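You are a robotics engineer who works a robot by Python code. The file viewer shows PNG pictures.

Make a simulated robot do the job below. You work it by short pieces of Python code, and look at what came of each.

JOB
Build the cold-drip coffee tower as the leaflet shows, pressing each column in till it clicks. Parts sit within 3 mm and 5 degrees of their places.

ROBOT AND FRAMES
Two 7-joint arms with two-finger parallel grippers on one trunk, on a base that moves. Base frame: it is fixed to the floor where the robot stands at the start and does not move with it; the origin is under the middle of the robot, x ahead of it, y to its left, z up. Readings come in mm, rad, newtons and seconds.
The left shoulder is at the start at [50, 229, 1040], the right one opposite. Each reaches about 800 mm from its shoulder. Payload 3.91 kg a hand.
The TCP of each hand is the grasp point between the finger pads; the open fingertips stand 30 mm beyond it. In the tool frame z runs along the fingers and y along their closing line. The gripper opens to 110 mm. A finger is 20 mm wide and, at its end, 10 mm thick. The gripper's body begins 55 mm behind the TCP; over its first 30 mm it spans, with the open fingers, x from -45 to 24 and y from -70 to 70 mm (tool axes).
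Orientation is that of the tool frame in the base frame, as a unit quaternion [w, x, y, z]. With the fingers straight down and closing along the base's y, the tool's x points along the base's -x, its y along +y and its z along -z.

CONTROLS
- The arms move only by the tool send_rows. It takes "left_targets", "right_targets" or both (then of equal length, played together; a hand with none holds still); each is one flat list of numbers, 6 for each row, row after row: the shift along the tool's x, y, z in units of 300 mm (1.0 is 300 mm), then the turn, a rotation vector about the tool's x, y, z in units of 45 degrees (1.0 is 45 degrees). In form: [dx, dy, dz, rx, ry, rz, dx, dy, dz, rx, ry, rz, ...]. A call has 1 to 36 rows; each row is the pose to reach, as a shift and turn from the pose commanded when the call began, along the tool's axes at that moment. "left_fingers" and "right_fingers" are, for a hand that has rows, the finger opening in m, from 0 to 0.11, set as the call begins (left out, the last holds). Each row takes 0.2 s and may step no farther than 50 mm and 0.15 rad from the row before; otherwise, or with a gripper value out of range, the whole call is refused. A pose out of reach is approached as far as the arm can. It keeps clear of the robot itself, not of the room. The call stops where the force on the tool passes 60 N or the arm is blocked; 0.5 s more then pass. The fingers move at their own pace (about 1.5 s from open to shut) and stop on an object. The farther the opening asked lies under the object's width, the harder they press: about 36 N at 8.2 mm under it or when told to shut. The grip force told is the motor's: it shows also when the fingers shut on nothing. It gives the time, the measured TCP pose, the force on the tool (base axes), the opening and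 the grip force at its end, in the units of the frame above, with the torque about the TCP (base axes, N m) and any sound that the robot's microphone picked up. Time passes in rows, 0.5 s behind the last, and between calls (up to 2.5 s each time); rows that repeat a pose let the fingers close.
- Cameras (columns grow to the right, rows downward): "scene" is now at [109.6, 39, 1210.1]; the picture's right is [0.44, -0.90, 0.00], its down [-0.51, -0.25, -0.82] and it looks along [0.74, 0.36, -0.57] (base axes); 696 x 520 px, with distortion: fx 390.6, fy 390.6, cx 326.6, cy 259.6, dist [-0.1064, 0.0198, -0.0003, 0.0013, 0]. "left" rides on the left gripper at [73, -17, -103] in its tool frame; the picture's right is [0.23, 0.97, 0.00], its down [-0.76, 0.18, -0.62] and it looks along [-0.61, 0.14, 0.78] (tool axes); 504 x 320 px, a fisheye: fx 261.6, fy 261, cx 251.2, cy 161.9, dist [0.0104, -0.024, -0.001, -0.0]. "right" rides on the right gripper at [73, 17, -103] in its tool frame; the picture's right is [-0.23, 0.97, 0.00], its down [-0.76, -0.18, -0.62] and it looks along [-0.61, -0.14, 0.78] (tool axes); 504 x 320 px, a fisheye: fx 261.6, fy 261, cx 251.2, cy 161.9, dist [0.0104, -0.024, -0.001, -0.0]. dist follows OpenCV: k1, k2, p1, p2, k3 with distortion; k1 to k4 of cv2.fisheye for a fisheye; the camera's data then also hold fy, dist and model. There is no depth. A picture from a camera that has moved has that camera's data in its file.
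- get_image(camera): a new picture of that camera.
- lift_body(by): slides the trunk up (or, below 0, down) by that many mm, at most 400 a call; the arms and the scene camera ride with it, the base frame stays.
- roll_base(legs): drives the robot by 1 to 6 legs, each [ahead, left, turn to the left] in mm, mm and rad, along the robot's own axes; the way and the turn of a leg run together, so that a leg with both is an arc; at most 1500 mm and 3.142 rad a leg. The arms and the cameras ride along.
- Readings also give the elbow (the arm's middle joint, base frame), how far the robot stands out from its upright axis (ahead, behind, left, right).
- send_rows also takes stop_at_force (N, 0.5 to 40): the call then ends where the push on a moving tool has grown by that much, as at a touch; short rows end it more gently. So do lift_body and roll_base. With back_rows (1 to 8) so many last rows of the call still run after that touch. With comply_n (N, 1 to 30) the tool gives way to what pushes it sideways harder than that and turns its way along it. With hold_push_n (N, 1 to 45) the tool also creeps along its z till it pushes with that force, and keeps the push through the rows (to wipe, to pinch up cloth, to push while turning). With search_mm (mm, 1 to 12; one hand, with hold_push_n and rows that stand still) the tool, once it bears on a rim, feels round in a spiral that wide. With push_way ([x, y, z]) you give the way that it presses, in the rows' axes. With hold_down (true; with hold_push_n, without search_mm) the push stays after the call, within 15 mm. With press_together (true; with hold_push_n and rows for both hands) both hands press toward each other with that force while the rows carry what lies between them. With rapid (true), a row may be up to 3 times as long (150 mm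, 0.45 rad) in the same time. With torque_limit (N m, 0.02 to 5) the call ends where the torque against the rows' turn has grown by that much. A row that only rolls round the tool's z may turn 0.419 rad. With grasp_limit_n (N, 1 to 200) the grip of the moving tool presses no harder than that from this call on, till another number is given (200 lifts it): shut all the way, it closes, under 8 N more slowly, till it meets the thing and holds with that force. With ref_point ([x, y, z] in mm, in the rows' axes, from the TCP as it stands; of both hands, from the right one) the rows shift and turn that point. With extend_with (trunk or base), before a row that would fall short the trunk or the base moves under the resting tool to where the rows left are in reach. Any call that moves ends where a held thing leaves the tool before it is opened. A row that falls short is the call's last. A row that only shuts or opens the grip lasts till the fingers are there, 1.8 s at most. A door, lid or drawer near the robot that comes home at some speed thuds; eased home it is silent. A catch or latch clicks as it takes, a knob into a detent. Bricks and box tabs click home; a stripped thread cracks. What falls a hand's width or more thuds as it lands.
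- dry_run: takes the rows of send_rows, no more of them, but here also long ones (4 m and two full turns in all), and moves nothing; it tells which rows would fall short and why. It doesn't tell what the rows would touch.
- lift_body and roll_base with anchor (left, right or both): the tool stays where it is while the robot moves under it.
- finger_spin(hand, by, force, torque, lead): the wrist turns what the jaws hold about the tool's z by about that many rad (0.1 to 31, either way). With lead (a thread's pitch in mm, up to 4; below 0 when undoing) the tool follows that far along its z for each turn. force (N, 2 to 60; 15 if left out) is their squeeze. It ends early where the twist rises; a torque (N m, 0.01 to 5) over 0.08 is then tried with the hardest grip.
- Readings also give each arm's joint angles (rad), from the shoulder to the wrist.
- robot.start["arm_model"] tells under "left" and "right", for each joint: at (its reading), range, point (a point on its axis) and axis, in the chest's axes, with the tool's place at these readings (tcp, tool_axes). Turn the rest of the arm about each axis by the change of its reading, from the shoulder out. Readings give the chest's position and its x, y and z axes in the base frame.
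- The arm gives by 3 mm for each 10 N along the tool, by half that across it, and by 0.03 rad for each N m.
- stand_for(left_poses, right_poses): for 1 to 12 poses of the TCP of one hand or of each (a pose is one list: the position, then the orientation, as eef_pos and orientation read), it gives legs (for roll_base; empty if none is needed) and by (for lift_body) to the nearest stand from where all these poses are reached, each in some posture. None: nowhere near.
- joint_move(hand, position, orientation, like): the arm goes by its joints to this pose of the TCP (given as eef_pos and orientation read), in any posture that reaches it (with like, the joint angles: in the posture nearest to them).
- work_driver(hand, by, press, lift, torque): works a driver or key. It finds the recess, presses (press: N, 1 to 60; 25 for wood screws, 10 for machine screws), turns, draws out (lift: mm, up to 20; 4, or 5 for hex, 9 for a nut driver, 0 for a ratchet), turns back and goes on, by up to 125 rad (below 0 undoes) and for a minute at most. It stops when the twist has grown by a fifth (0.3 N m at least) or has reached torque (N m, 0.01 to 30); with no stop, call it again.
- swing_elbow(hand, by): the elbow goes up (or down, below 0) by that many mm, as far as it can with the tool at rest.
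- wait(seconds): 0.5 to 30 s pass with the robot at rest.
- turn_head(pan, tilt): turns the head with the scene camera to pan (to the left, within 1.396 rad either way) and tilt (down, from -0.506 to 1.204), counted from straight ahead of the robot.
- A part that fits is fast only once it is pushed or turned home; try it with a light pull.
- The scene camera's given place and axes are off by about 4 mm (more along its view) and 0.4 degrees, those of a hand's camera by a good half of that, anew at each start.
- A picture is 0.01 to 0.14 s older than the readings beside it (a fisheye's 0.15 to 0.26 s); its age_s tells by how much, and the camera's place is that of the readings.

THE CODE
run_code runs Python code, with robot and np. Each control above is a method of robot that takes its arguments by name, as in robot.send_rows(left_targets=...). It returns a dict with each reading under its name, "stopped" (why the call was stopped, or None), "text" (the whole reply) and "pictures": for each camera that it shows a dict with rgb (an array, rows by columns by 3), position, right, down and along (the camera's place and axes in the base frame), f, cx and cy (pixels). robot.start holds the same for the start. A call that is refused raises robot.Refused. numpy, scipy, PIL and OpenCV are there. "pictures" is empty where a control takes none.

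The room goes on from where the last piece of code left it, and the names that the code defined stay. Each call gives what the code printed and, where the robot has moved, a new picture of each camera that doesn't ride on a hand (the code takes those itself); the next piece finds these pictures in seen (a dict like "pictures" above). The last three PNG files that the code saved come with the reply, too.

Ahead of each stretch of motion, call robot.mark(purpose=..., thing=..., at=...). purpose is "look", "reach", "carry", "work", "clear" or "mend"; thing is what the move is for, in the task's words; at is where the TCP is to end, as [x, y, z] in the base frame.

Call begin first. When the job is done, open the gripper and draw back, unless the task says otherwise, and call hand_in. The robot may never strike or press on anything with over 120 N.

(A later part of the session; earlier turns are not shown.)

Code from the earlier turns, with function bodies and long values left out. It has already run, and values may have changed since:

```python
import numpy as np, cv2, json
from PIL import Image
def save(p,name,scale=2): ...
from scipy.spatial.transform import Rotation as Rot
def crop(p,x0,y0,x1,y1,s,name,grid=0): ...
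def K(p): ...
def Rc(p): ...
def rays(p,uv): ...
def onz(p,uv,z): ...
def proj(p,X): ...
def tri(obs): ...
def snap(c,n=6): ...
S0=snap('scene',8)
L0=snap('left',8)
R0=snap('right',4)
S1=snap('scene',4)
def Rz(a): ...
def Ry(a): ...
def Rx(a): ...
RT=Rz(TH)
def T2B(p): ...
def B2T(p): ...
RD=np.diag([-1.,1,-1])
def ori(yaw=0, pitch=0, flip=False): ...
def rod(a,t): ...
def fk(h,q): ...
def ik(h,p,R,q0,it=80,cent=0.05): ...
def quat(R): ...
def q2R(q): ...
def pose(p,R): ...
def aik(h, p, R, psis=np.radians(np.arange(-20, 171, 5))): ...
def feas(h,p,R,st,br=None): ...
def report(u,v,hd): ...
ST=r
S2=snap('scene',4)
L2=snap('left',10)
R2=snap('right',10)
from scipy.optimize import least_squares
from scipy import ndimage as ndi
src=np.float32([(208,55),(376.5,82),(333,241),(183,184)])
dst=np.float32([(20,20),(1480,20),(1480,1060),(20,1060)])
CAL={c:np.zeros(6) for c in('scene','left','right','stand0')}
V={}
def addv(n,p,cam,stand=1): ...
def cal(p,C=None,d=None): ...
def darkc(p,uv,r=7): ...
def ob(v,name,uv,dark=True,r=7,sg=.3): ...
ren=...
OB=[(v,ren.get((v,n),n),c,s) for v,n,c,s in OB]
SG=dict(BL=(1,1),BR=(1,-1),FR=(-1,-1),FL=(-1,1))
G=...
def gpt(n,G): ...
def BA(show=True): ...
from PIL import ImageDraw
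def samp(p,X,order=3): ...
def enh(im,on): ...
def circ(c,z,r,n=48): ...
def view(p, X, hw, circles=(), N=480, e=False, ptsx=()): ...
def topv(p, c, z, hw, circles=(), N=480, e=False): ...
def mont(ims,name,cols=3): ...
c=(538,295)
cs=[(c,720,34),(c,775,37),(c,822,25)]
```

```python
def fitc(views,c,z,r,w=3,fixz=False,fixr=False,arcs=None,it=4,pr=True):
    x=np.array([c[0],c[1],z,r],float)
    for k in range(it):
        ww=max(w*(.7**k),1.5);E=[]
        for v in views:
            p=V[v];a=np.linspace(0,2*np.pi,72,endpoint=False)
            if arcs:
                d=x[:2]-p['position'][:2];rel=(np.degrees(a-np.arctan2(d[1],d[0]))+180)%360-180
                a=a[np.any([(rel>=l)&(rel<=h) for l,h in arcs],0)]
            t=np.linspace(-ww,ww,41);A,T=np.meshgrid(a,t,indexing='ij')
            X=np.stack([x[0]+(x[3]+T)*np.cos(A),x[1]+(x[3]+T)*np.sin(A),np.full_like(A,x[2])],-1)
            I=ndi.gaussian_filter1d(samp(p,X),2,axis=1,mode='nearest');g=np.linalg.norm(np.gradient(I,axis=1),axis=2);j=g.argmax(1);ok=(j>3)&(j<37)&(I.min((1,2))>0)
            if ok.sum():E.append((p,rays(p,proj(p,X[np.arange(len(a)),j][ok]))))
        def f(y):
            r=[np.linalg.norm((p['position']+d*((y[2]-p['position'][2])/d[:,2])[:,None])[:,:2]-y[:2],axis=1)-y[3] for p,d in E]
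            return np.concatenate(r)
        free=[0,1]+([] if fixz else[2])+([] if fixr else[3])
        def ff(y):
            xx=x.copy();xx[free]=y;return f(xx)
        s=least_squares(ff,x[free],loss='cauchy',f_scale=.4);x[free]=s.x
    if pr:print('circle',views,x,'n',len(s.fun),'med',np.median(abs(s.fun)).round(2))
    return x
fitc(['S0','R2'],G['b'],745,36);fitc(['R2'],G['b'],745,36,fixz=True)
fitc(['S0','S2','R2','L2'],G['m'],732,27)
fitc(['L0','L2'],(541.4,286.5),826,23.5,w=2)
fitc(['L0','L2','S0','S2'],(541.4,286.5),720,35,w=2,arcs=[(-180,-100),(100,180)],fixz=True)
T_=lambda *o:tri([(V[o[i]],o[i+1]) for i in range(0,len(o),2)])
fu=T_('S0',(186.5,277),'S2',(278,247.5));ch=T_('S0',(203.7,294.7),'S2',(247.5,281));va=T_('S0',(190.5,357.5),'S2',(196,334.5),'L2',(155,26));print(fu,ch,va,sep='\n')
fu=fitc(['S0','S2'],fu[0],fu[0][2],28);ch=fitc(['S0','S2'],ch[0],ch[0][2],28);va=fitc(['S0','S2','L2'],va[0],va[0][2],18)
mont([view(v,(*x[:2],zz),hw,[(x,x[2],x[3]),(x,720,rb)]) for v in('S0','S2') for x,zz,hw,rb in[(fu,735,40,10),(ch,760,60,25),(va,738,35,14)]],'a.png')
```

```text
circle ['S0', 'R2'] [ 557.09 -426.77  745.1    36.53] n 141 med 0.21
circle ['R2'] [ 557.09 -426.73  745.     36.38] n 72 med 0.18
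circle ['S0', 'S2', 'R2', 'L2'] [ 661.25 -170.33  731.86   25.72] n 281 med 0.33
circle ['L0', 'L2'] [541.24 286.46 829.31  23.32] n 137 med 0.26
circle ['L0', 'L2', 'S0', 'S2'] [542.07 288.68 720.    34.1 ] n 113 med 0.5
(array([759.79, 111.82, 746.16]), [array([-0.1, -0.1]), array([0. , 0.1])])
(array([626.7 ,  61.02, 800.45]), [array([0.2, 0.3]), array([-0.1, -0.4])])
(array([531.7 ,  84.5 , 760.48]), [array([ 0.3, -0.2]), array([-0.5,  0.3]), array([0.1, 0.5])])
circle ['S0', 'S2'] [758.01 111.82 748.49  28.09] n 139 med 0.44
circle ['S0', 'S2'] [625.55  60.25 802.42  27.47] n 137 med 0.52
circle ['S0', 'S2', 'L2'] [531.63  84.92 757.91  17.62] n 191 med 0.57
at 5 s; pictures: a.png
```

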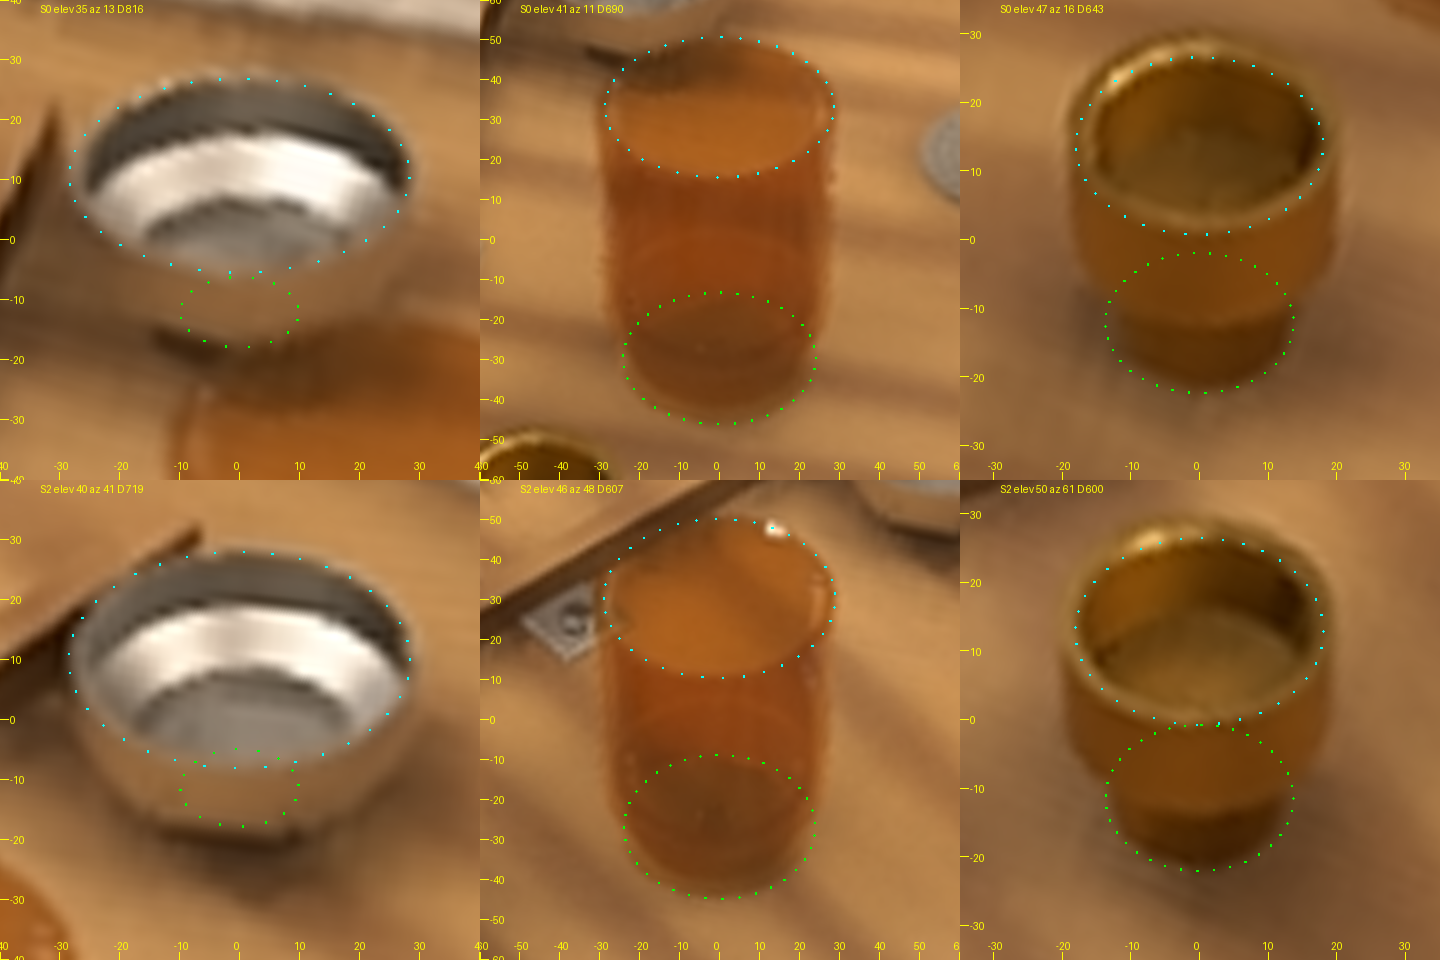

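```python
from scipy.spatial.transform import Slerp
def cur(h): return B2T(ST[h+'_eef_pos']),RT.T@q2R(ST[h+'_orientation'])
def dense(p0,R0,wps,rad=60):
    P=[np.array(p0,float)];Rs=[R0]
    for w in wps:P.append(np.array(w[0],float));Rs.append(Rs[-1] if len(w)<2 or w[1] is None else w[1])
    n=len(P)-1;L=[max(np.linalg.norm(P[i+1]-P[i]),1e-6) for i in range(n)]
    t=np.linspace(0,n,200*n+1);X=np.array([np.interp(t,np.arange(n+1),[p[k] for p in P]) for k in range(3)]).T
    for i in range(1,n):
        rr=wps[i-1][2] if len(wps[i-1])>2 else rad
        a=min(rr/L[i-1],.5);b=min(rr/L[i],.5);A=P[i]+(P[i-1]-P[i])*a;B=P[i]+(P[i+1]-P[i])*b
        m=(t>=i-a)&(t<=i+b);s=((t[m]-(i-a))/(a+b))[:,None];X[m]=(1-s)**2*A+2*s*(1-s)*P[i]+s*s*B
    return X,Slerp(np.arange(n+1),Rot.from_matrix(Rs))(t)
def cost(X,Q,v,w):
    return np.r_[0,np.cumsum(np.maximum(np.linalg.norm(np.diff(X,axis=0),axis=1)/v,(Q[:-1].inv()*Q[1:]).magnitude()/w)+1e-9)]
def plan(paths,v=42,w=.13,hold=0,ramp=3):
    D={h:dense(*cur(h),wp) for h,wp in paths.items()};C={h:cost(*D[h],v,w) for h in D}
    S=max(c[-1] for c in C.values());n=int(np.ceil(S+ramp if S>ramp else 2*np.sqrt(S*ramp)));n=max(n,2)
    tt=np.linspace(0,n,n*20+1);rp=min(ramp,n/2);vel=np.minimum(1,np.minimum(tt,n-tt)/rp);s=np.r_[0,np.cumsum((vel[1:]+vel[:-1])/2)];s=(s/s[-1])[20::20]
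    out={};global LASTP;LASTP={}
    for h in D:
        X,Q=D[h];p0,R0=cur(h);f=np.interp(s*C[h][-1],C[h],np.arange(len(X)));f=np.r_[f,[f[-1]]*hold]
        Xs=np.array([np.interp(f,np.arange(len(X)),X[:,k]) for k in range(3)]).T;Qs=Slerp(np.arange(len(X)),Q)(f)
        LASTP[h]=(Xs,Qs)
        out[h+'_targets']=[float(x) for x in np.c_[(Xs-p0)@R0/300,(Rot.from_matrix(R0).inv()*Qs).as_rotvec()/(np.pi/4)].ravel()]
    return out
KNOWN=('clock','left_','right_','trunk travel','robot x','stands out','chest ','head pan')
def extra(r): return [l for l in r['text'].split('\n') if not l.startswith(KNOWN)]
def ypr(R):
    y,p,r=Rot.from_matrix(R@RD.T).as_euler('ZYX',degrees=True);return np.array([y,-p,r])
def rep(r,hs):
    for h in hs:
        p,R=cur(h);print(f"t{r['clock']} {h} p {p} ypr {ypr(R)} F {B2T(r[h+'_force']).round(1)} T {B2T(r[h+'_torque'])} open {r[h+'_opening']} grip {r[h+'_finger_force']} elbow {B2T(r[h+'_elbow']).round()} q {np.array(r[h+'_joint angles'])} H {r['chest position'][2]}")
    if r['stopped'] or extra(r):print('   !',r['stopped'],extra(r))
def go(paths,fing=None,v=42,w=.13,hold=0,ramp=3,dry=False,check=True,**kw):
    global ST
    a=plan(paths,v,w,hold,ramp);n=len(list(a.values())[0])//6
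    if dry or check:
        d=robot.dry_run(**a)
        if dry: print(n,'rows:',d['text']);return d
        if not dryok(d): raise RuntimeError('dry: '+d['text'])
    for h,f in (fing or {}).items():a[h+'_fingers']=f/1000
    r=robot.send_rows(**a,**kw);ST=r;rep(r,paths);return r
def grip(h,mm,n=1,**kw):
    global ST
    r=robot.send_rows(**{h+'_targets':[0.]*6*n,h+'_fingers':mm/1000},**kw);ST=r;rep(r,[h]);return r
def mark(pu,th,p): robot.mark(purpose=pu,thing=th,at=[float(x) for x in T2B(p)])
def shot(n,c,k=None): return addv(n,snap(c,k or (4 if c=='scene' else 10)),c)
CAR=np.array([541.3,286.8])
pathL=[((*CAR,885),ori(10))];pathR=[((720,-720,930),ori(-15,15))]
d=go(dict(left=pathL,right=pathR),dry=True);print(d.keys())
go(dict(left=[((*CAR,890),ori(10)),((640,-60,895),ori(-18),250),((557,-427,850),ori(-45)),((557,-427,790),)]),dry=True)
```

```text
12 rows: every row is in reach
dict_keys(['stopped', 'text', 'every row is in reach', 'pictures'])
23 rows: left hand would fall short: row 19, 20, 21, 22, 23 (row 19: the arm would meet the other arm; short by 41.0 mm and 0.052 rad; the last pose is in reach with the trunk moved by 150.0 mm; with extend_with the robot looks for a place from which the rows are in reach)
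at 5 s; pictures: scene
```

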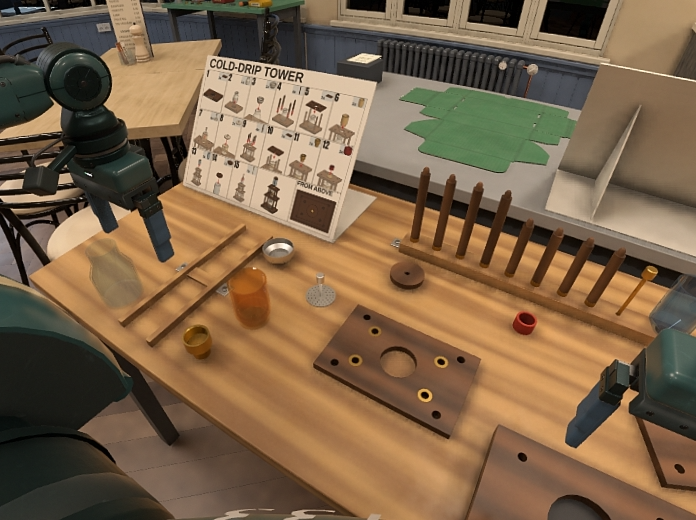

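```python
def dryok(d): return d['text'].startswith('every row is in reach')
mark('reach','carafe',(*CAR,783))
go(dict(left=[((*CAR,895),ori(10),25),((*CAR,850),)],right=pathR))
shot('L3','left');shot('R3','right');shot('S3','scene')
x=fitc(['L0','L2','L3'],CAR,829,23.3,w=1.5)
cs=[(x,720,35),(x,778,35),(x,x[2],x[3])]
mont([view(v,(*CAR,780),75,cs,e=True) for v in('S3','L3')],'a.png')
save(V['L3'],'b.png',2);save(V['R3'],'c.png',2)
```

```text
t8.4 left p [541.8  287.59 850.6 ] ypr [10.13  0.06 -0.15] F [-0.  -1.5 -1. ] T [0.01 0.01 0.  ] open 110.2 grip 0.1 elbow [ 249.  239. 1094.] q [ 0.76  1.84 -0.95  1.7   1.74 -1.38  0.08] H 1038.9
t8.4 right p [ 718.08 -719.51  931.4 ] ypr [-14.74  15.26   0.11] F [-1.5 -0.5  0.1] T [ 0.03 -0.05  0.  ] open 110.2 grip 0.1 elbow [ 401. -814. 1029.] q [ 1.4   1.29 -1.13  1.74 -1.74  1.65 -2.47] H 1038.9
   ! None ["left joints allow a turn about the tool's z of: [2.967, -2.967]", "right joints allow a turn about the tool's z of: [5.411, -0.524]"]
circle ['L0', 'L2', 'L3'] [541.62 287.19 828.02  23.48] n 195 med 0.36
at 8 s; pictures: scene, a.png, b.png, c.png
```

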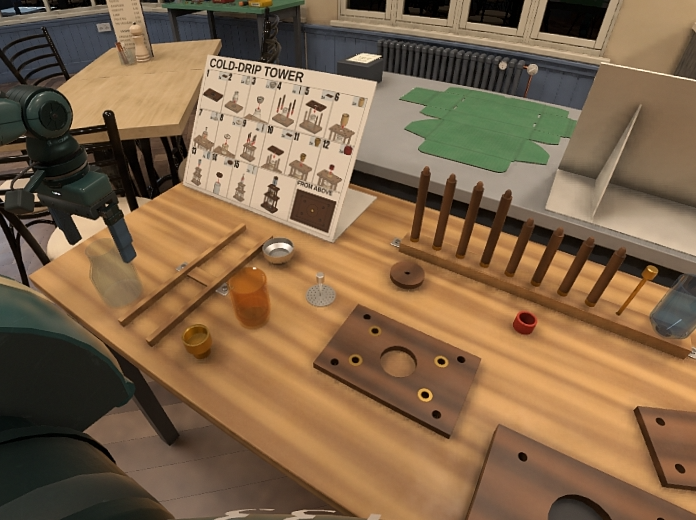

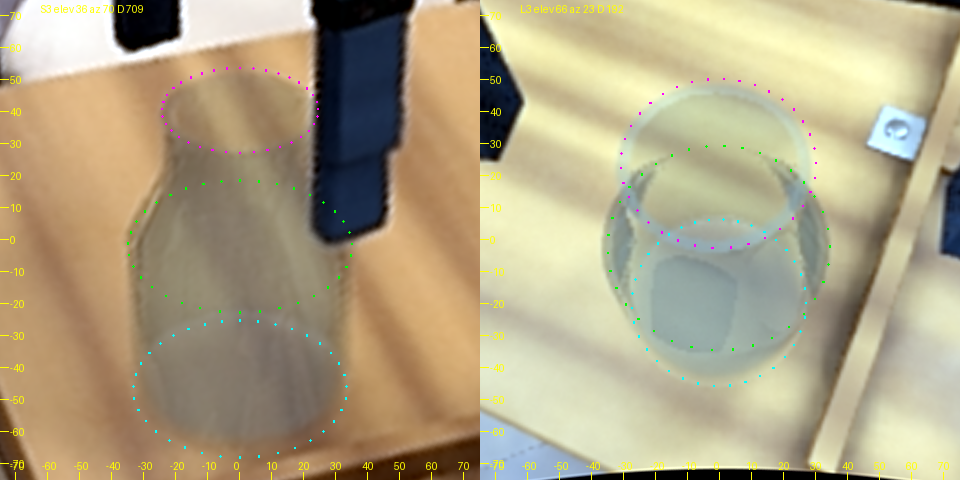

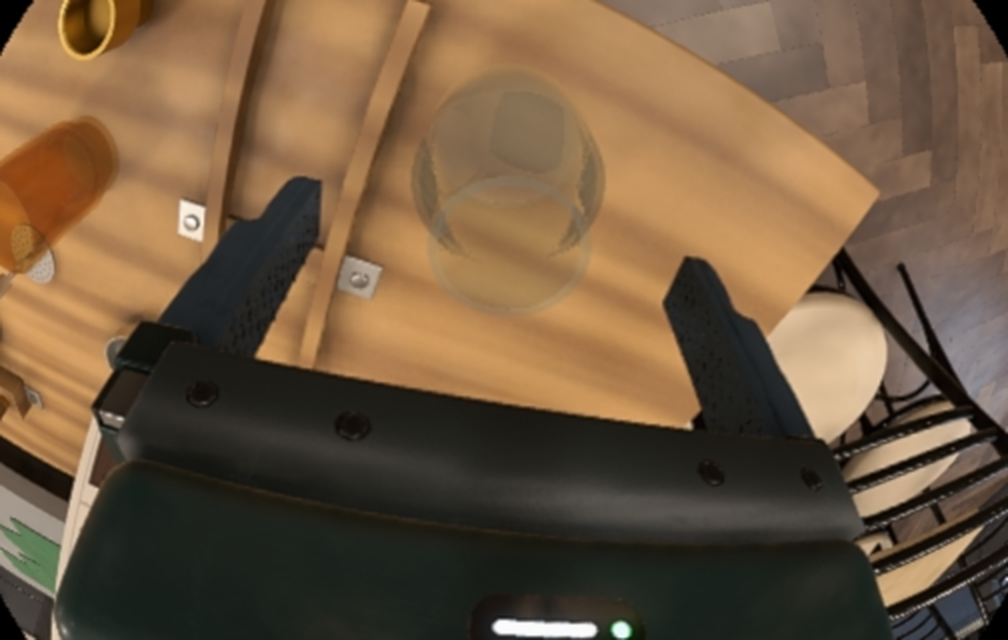

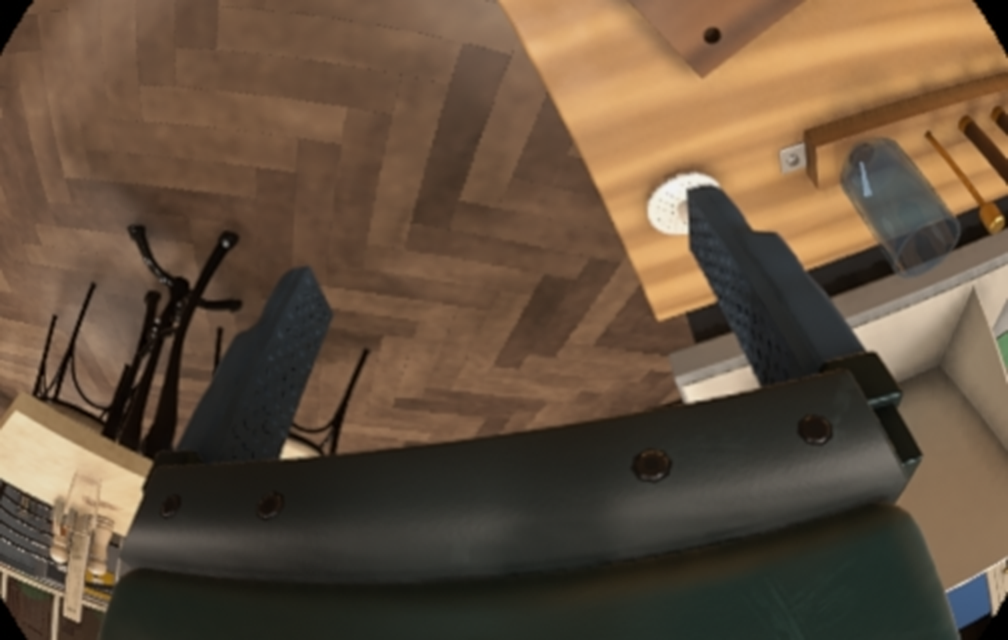

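```python
KNOWN=KNOWN+('left joints allow','right joints allow')
ob('L3','scr1',(95.3,111),False);ob('L3','scr2',(179.3,139.3),False);ob('R3','tBR',(356,17.5));ob('S3','tBL',(661,422),r=7);ob('S3','tFL',(679,468.5),r=8)
CAR=np.array([541.2,287.3])
go(dict(left=[((*CAR,782),ori(10))]),fing=dict(left=88),v=25)
grip('left',0,grasp_limit_n=20)
shot('L4','left');shot('S4','scene')
p,R=cur('left');cs=[(p,720,35),(p,778,35),(p,827,23.5)]
mont([view(v,(*CAR,780),75,cs,e=True) for v in('S4','L4')],'a.png');save(V['L4'],'b.png',2)
```

```text
t10.1 left p [540.17 287.44 783.2 ] ypr [ 9.62 -0.06  0.15] F [0.1 0.2 0.8] T [ 0.05 -0.   -0.01] open 88.1 grip 0.0 elbow [ 266.  242. 1079.] q [ 0.7   1.78 -1.07  1.68  1.69 -1.2   0.09] H 1039.0
t11.2 left p [540.25 287.38 783.1 ] ypr [ 9.62 -0.16  0.2 ] F [ 0.2  0.5 -0.5] T [-0.03  0.01 -0.02] open 70.2 grip 17.4 elbow [ 266.  242. 1079.] q [ 0.7   1.78 -1.07  1.68  1.69 -1.2   0.09] H 1038.9
at 11 s; pictures: scene, a.png, b.png
```

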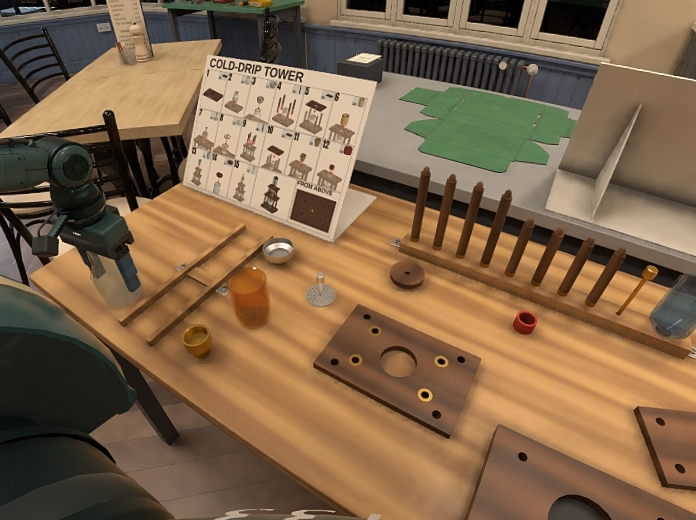

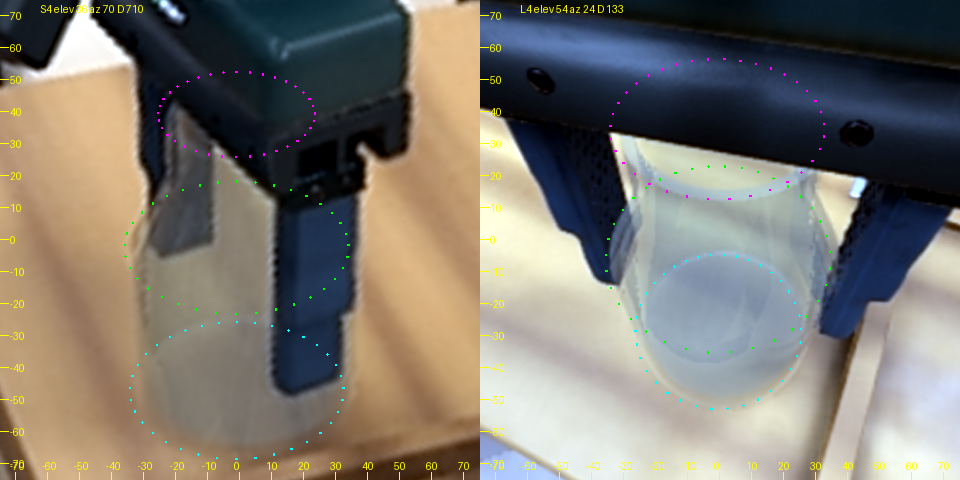

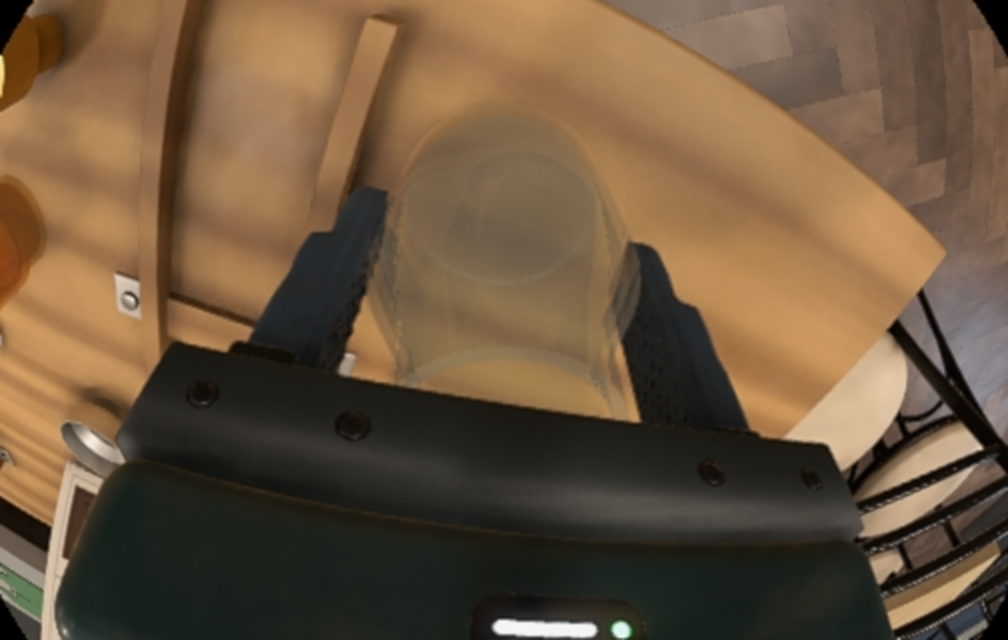

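```python
B=G['b'][:2].copy()
mark('carry','carafe',(*B,790))
ST=robot.turn_head(pan=-0.2,tilt=0.78)
shot('S5','scene')
go(dict(left=[((541,287,900),ori(10),60),((640,-60,900),ori(-18),250),((*B,870),ori(-45),45),((*B,820),)]),v=38)
shot('L6','left');shot('S6','scene')
save(V['S5'],'a.png',2);save(V['L6'],'b.png',3)
```

```text
t18.4 left p [ 557.45 -427.17  820.7 ] ypr [-44.64   0.24  -0.1 ] F [ 0.5 -0.1 -1.9] T [ 0.02 -0.    0.03] open 70.4 grip 17.7 elbow [ 591. -127. 1004.] q [ 1.44 -0.15 -1.56  1.62  1.44 -1.61  0.97] H 1041.4
at 18 s; pictures: scene, a.png, b.png
```

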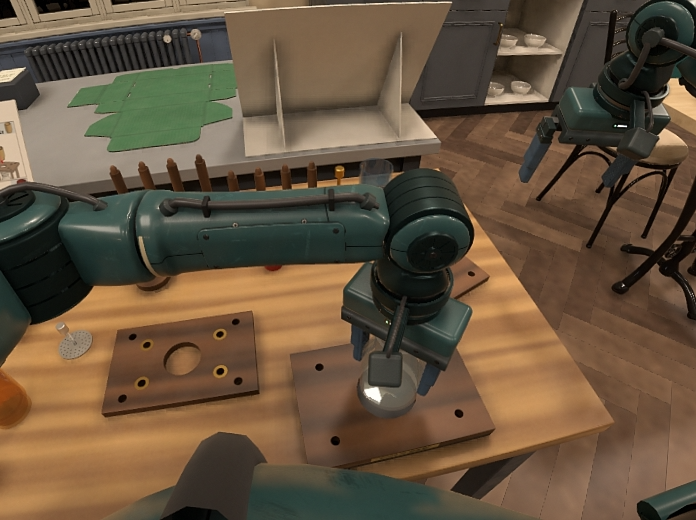

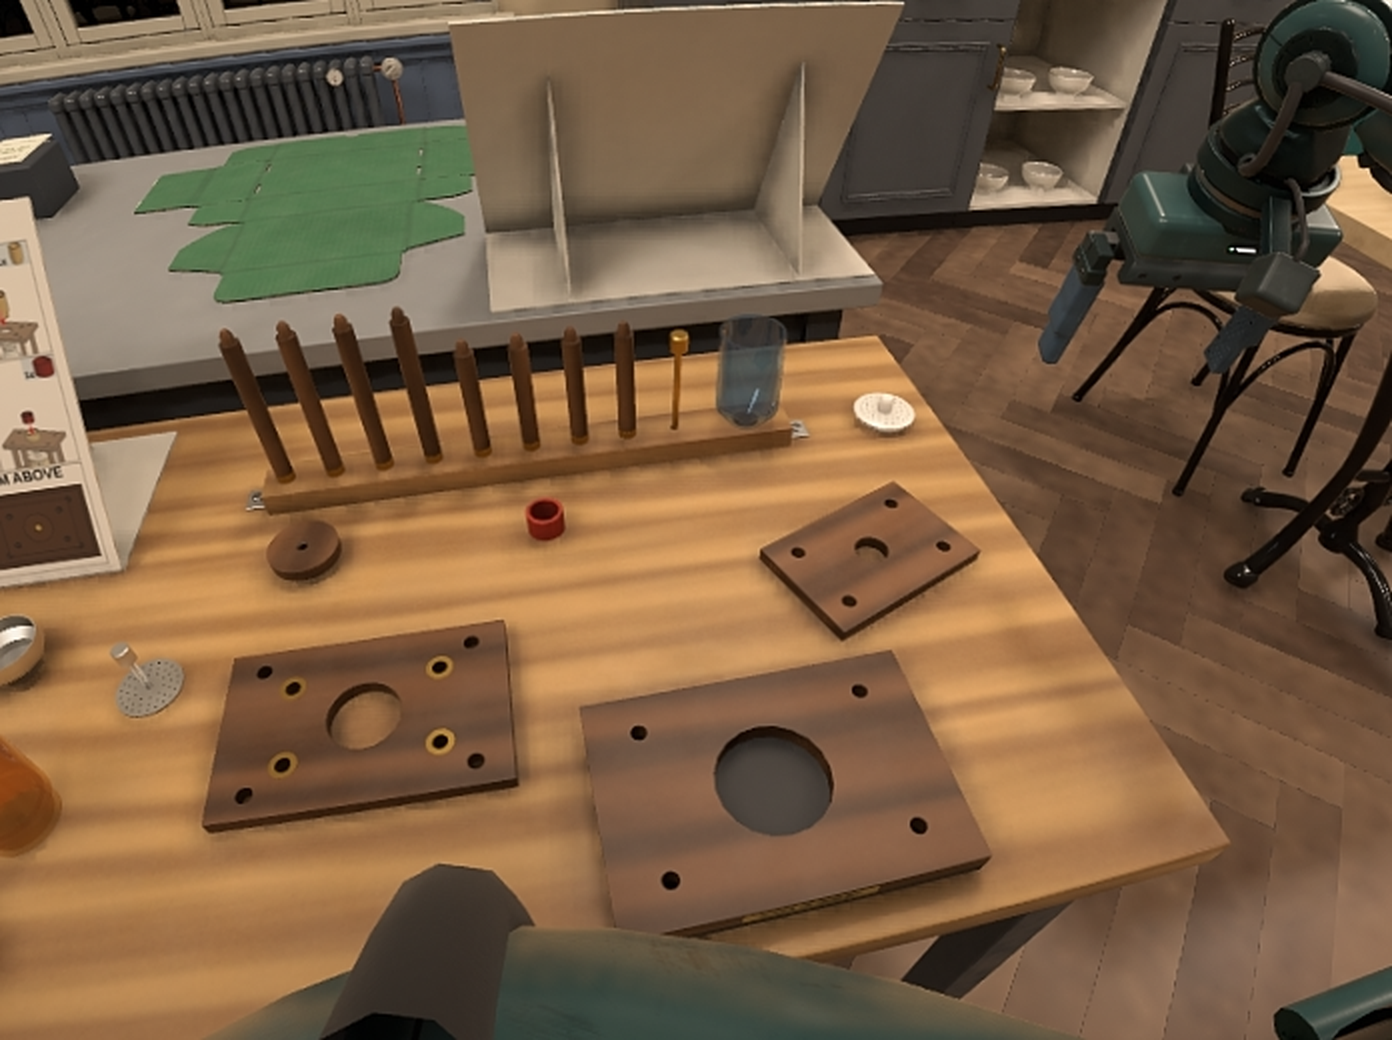

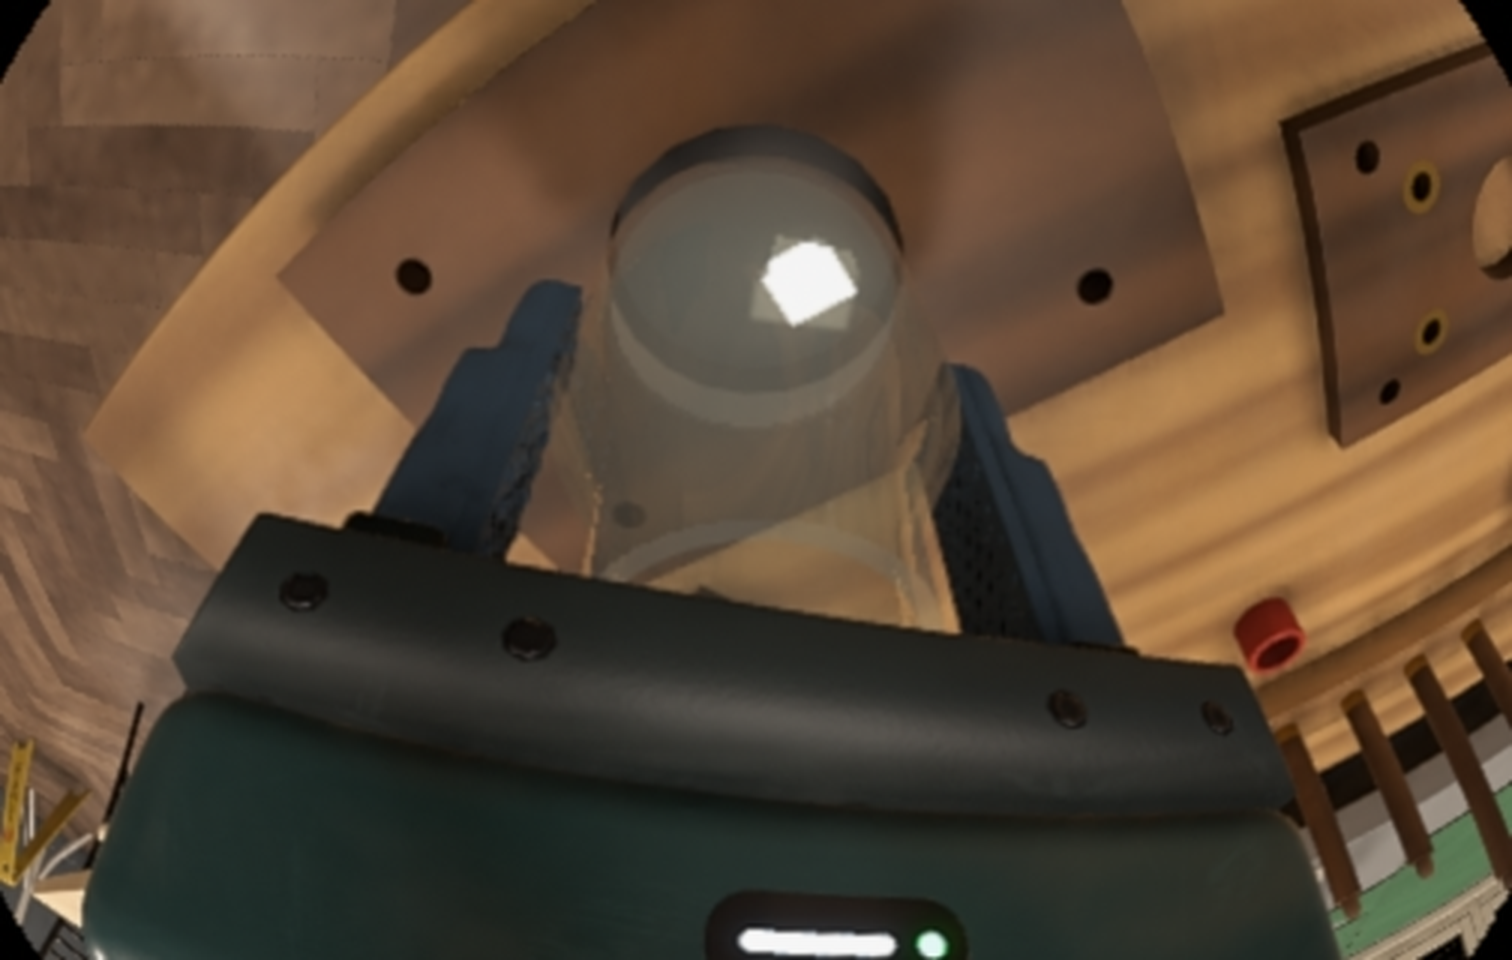

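```python
def auto(v,names,tol=6,pr=False):
    p=V[v]
    for n in names.split() if isinstance(names,str) else names:
        X=gpt(n,G);uv=proj(p,X)[0];rp=np.linalg.norm(proj(p,circ(X,X[2],5 if n!='lidh' else 3.5))-uv,axis=1).max()
        H,W=p['rgb'].shape[:2]
        if not(rp<uv[0]<W-1-rp and rp<uv[1]<H-1-rp):continue
        c=darkc(p,uv,int(rp+3.5))
        if pr:print(v,n,c-uv)
        if np.linalg.norm(c-uv)<tol:OB.append((v,n,c,.3))
        else:print('skip',v,n,c-uv)
A4=lambda *ks:[k+s for k in ks for s in SG]
auto('S5',A4('b','m','n','t')+['lidh']);auto('S6','bBL bFL bFR'.split()+A4('m','n'));auto('L6','bFR bBL bBR mFR mBR nFR nBR',pr=True)
BA()
p,R=cur('left');cs=[(G['b'],G['b'][2],36.4),(p,p[2]-63,35),(p,p[2]-5,35),(p,p[2]+44,23.5)]
mont([view(v,(*B,760),55,cs,N=700) for v in('S6','L6')],'a.png')
```

```text
L6 bFR [-2.02 -1.48]
L6 bBL [-0.39 -2.22]
L6 bBR [-1.89 -1.08]
L6 mFR [-0.25 -2.26]
L6 mBR [ 0.05 -1.96]
L6 nFR [ 0.08 -1.88]
L6 nBR [ 0.16 -1.61]
b [556.3342, -426.0405, 745.2497, 0.0034] [1.16 0.92 1.73 0.  ]
m [660.6343, -169.6832, 731.9143, -0.0081] [1.27 0.99 1.7  0.  ]
t [735.6951, -565.7412, 732.7729, 0.377] [1.55 1.13 1.88 0.  ]
sp [48.1063, 75.2216, 30.0333, 52.1134] [0.13 0.18 0.11 0.14]
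ra [496.8279, 230.4146, 730.6312] [1.2  1.26 2.09]
scr2 [644.0124, 245.7401, 724.7491] [2.19 1.36 2.86]
lidh [830.0875, -110.3019, 734.6385] [1.98 1.3  2.  ]
rb [496.4396, 160.397, 731.4138] [1.16 1.17 1.96]
scr1 [643.8047, 142.4824, 723.9256] [1.53 1.26 2.01]
tc [459.3626, -707.717, 714.028] [1.57 2.94 3.07]
tl [470.5721, 495.1255, 719.1019] [1.61 7.03 5.67]
scene [ 4.21  0.83  1.59 -3.21 -0.36  9.35] [0.86 1.17 1.12 1.43 1.42 1.17]
left [ 0.83  1.68 -1.53 -1.24 -2.3  -0.13] [1.   1.16 1.51 2.68 1.83 1.43]
right [ 2.07 -2.03  1.95  0.58 -0.94 -2.84] [1.07 1.23 1.49 2.34 2.   1.51]
stand0 [-0.34  1.46  0.16 -0.21 -0.16 -0.61] [0.82 1.11 0.57 0.86 0.83 1.18]
L0 rms 0.34 max 0.48 rb [ 0.24  0.13  0.03 -0.3   0.48  0.1 ]
L2 rms 0.26 max 0.64 scr2 [-0.3  -0.23 -0.3   0.66 -0.79 -0.24]
L3 rms 0.24 max 0.33 scr2 [-0.07  0.1  -0.   -0.17 -0.11 -0.05]
L6 rms 0.18 max 0.42 bBR [ 0.15  0.06  0.23 -0.24  0.24  0.18]
R2 rms 0.16 max 0.62 tc [ 0.21 -0.03 -0.    0.01  0.17 -0.  ]
R3 rms 0.07 max 0.09 tBR [-0.13 -0.04  0.03  0.03 -0.23 -0.16]
S0 rms 0.18 max 0.60 scr1 [ 0.06  0.05 -0.03 -0.24  0.34 -0.49]
S1 rms 0.09 max 0.23 bFL [ 0.14  0.08 -0.05 -0.16  0.43  0.2 ]
S2 rms 0.14 max 0.43 ra [-0.13 -0.01  0.16  0.13 -0.5   0.23]
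S3 rms 0.04 max 0.08 tBL [-0.09  0.    0.08  0.08 -0.47  0.13]
S5 rms 0.07 max 0.23 mBL [ 0.06 -0.06 -0.15  0.03  0.1   0.09]
S6 rms 0.09 max 0.21 mFL [ 0.01 -0.04 -0.    0.06  0.07  0.04]
at 18 s; pictures: a.png
```

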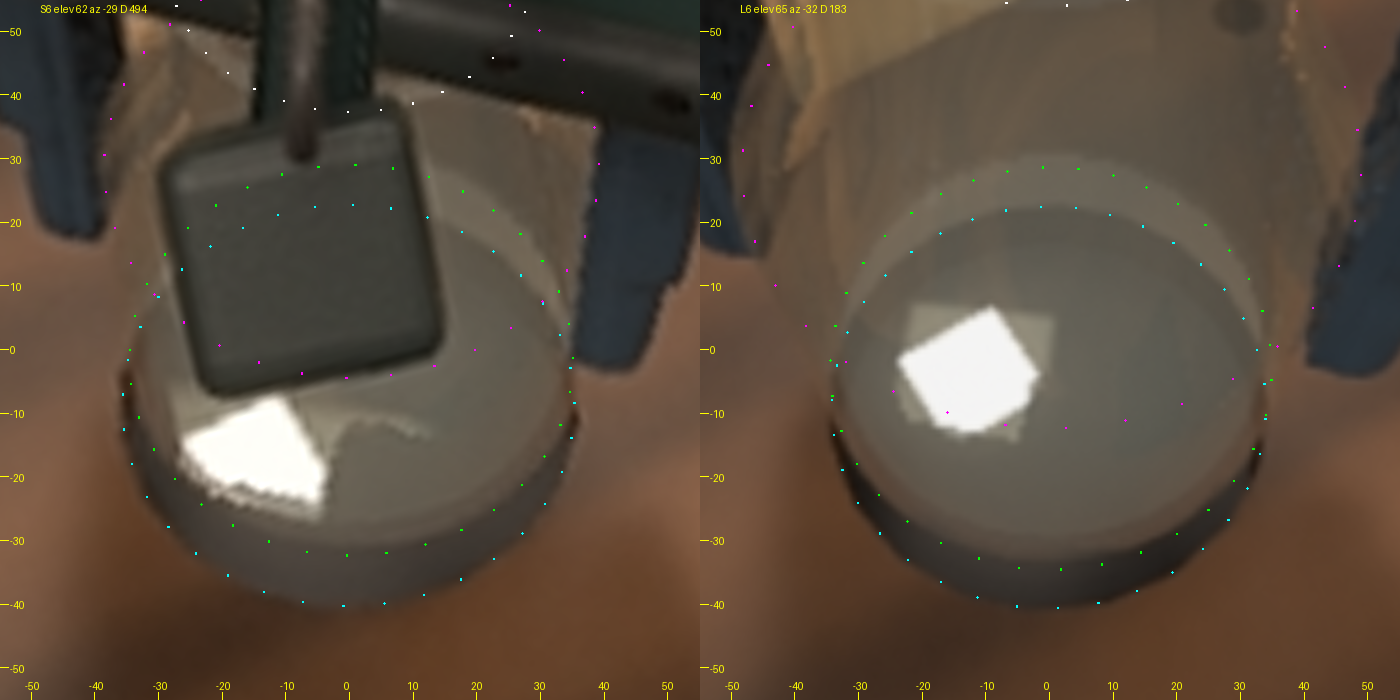

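```python
B=G['b'][:2].copy()
t=np.array([555.2,-426.1])
go(dict(left=[((*t,813),None,4),((*t,782),)]),v=5,ramp=1,stop_at_force=4)
shot('L7','left');shot('S7','scene')
p,R=cur('left');cs=[(G['b'],G['b'][2],36.4),(p,p[2]-63,35)]
mont([view(v,(*B,750),55,cs,N=600) for v in('S7','L7')],'a.png')
```

```text
t19.9 left p [ 556.33 -425.18  805.9 ] ypr [-44.64   0.24  -0.1 ] F [ 0.6  0.8 -0.9] T [ 0.01  0.04 -0.04] open 70.4 grip 16.9 elbow [ 591. -125.  993.] q [ 1.41 -0.14 -1.58  1.62  1.41 -1.59  0.97] H 1041.2
   ! stopped in row 5 (left hand): the force on the tool changed by as much as was asked; the commanded pose now lies on the row's line, as far along as the tool got ["stopped in row 5 (left hand): the force on the tool changed by as much as was asked; the commanded pose now lies on the row's line, as far along as the tool got"]
at 20 s; pictures: scene, a.png
```

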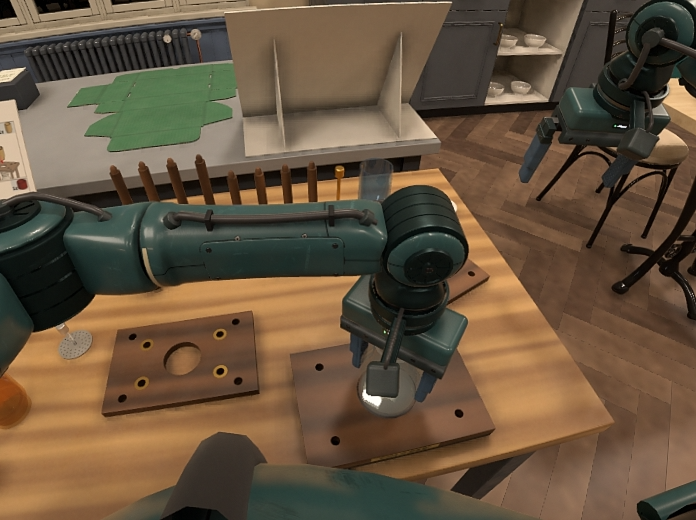

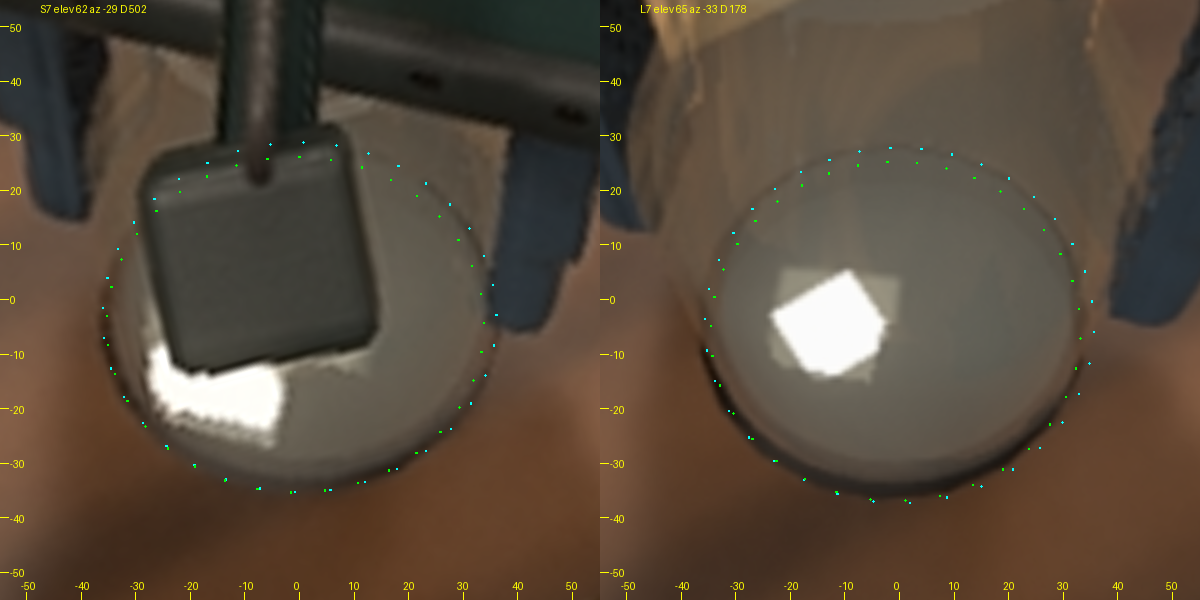

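```python
def rep(r,hs):
    for h in hs:
        p,R=cur(h);print(f"t{r['clock']} {h} p {p} ypr {ypr(R)} F {B2T(r[h+'_force']).round(1)} T {B2T(r[h+'_torque'])} open {r[h+'_opening']} grip {r[h+'_finger_force']} elbow {B2T(r[h+'_elbow']).round()} q {np.array(r[h+'_joint angles'])} H {r['chest position'][2]}")
    if r['stopped'] or extra(r):print('   !',extra(r) or r['stopped'])
p,R=cur('left');t=p[:2]+[-1.0,.8]
go(dict(left=[((*t,p[2]-.5),None,1),((*t,782),)]),v=4,ramp=1,stop_at_force=5)
shot('L8','left');shot('S8','scene')
p,R=cur('left');cs=[(G['b'],G['b'][2],36.4),(p,p[2]-63,35)]
mont([view(v,(*B,750),55,cs,N=500) for v in('S8','L8')],'a.png')
```

```text
t21.0 left p [ 555.92 -425.88  803.6 ] ypr [-44.52  -0.     0.  ] F [ 0.   2.4 -1.6] T [ 0.12  0.06 -0.01] open 70.4 grip 17.6 elbow [ 590. -127.  993.] q [ 1.41 -0.14 -1.58  1.61  1.41 -1.59  0.97] H 1041.2
   ! ["stopped in row 3 (left hand): the force on the tool changed by as much as was asked; the commanded pose now lies on the row's line, as far along as the tool got"]
at 21 s; pictures: scene, a.png
```

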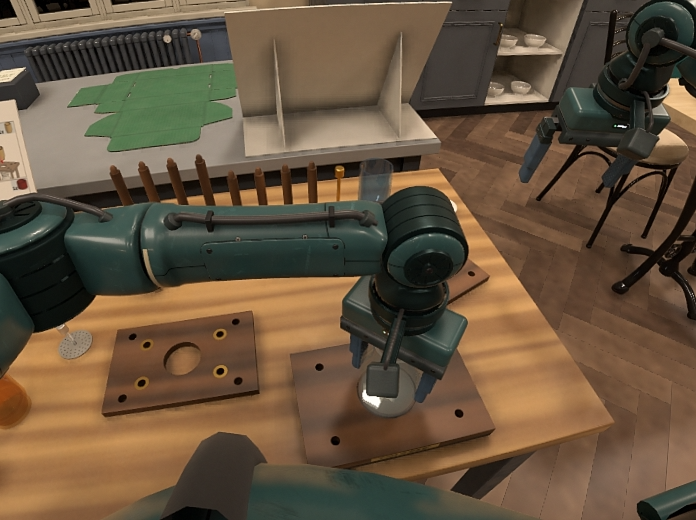

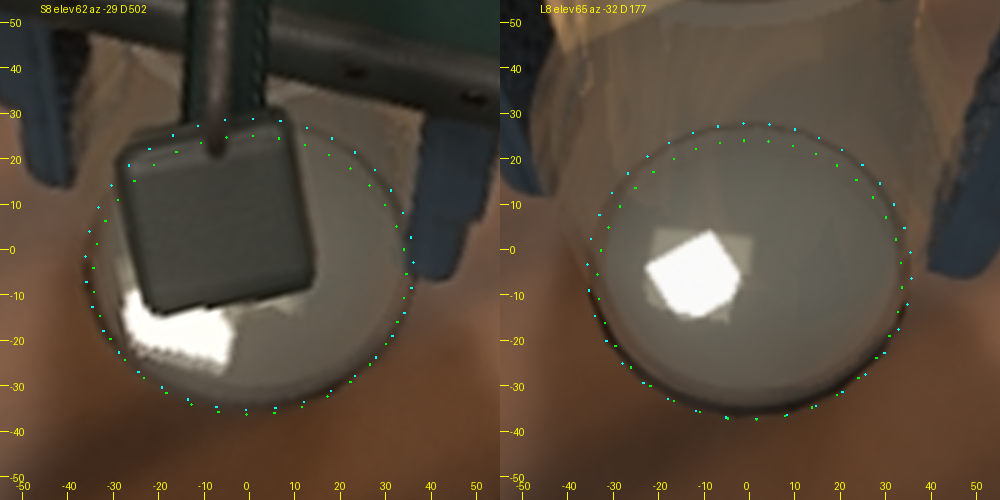

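```python
p,R=cur('left');t=p[:2]+[-.5,.9]
go(dict(left=[((*t,p[2]-.7),None,1),((*t,782),)]),v=4,ramp=1,stop_at_force=8)
shot('L8','left');shot('S8','scene')
p,R=cur('left');cs=[(G['b'],G['b'][2],36.4),(p,p[2]-63,35)]
mont([view(v,(*B,750),55,cs,N=500) for v in('S8','L8')]+[view('S5',(*B,750),55,[(B,745,36.4),(B,726,36.4)],N=500)],'a.png')
```

```text
t22.4 left p [ 554.19 -424.68  803.2 ] ypr [-44.75   0.46  -0.09] F [-0.9  1.2 -0.2] T [-0.    0.01 -0.02] open 70.4 grip 17.3 elbow [ 589. -126.  987.] q [ 1.41 -0.14 -1.59  1.63  1.4  -1.58  0.98] H 1041.2
   ! ["stopped in row 4 (left hand): the force on the tool changed by as much as was asked; the commanded pose now lies on the row's line, as far along as the tool got"]
at 22 s; pictures: scene, a.png
```

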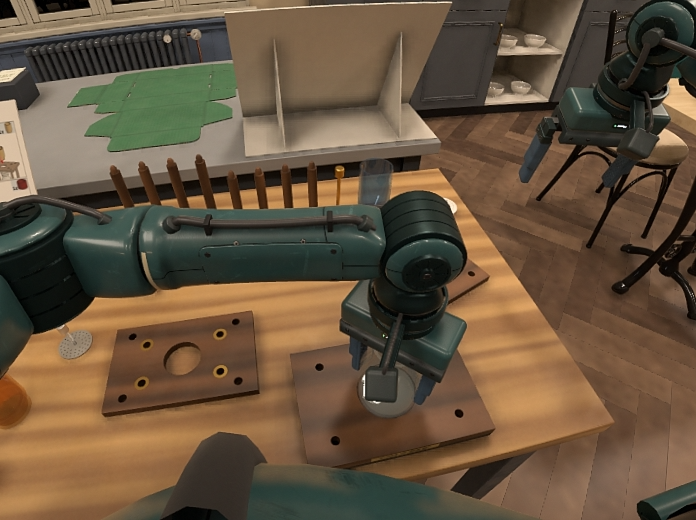

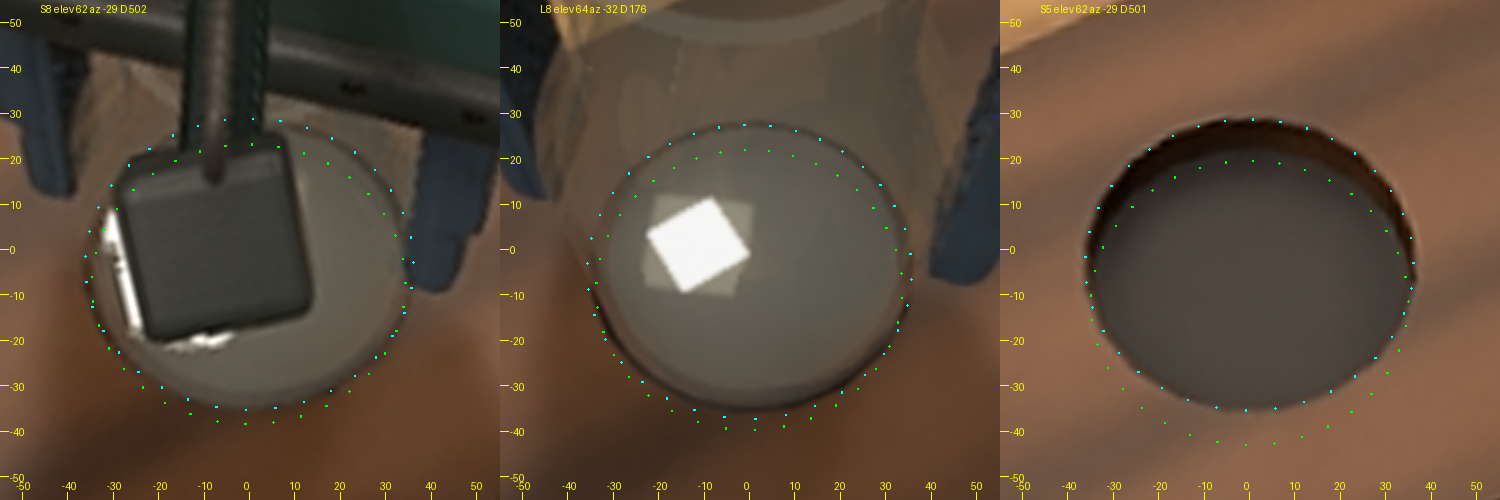

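```python
ims=[]
for v in('L4','L6','L7','L8'):
    im=V[v]['f32'][30:215,165:335];im=cv2.resize(im,None,fx=4.4,fy=4.4,interpolation=cv2.INTER_CUBIC);g=im.mean(2)
    hp=im-cv2.GaussianBlur(im,(0,0),14);ims.append(Image.fromarray(np.clip(128+hp*7,0,255).astype(np.uint8)))
mont(ims,'a.png',2)
```

```text
at 22 s; pictures: a.png
```

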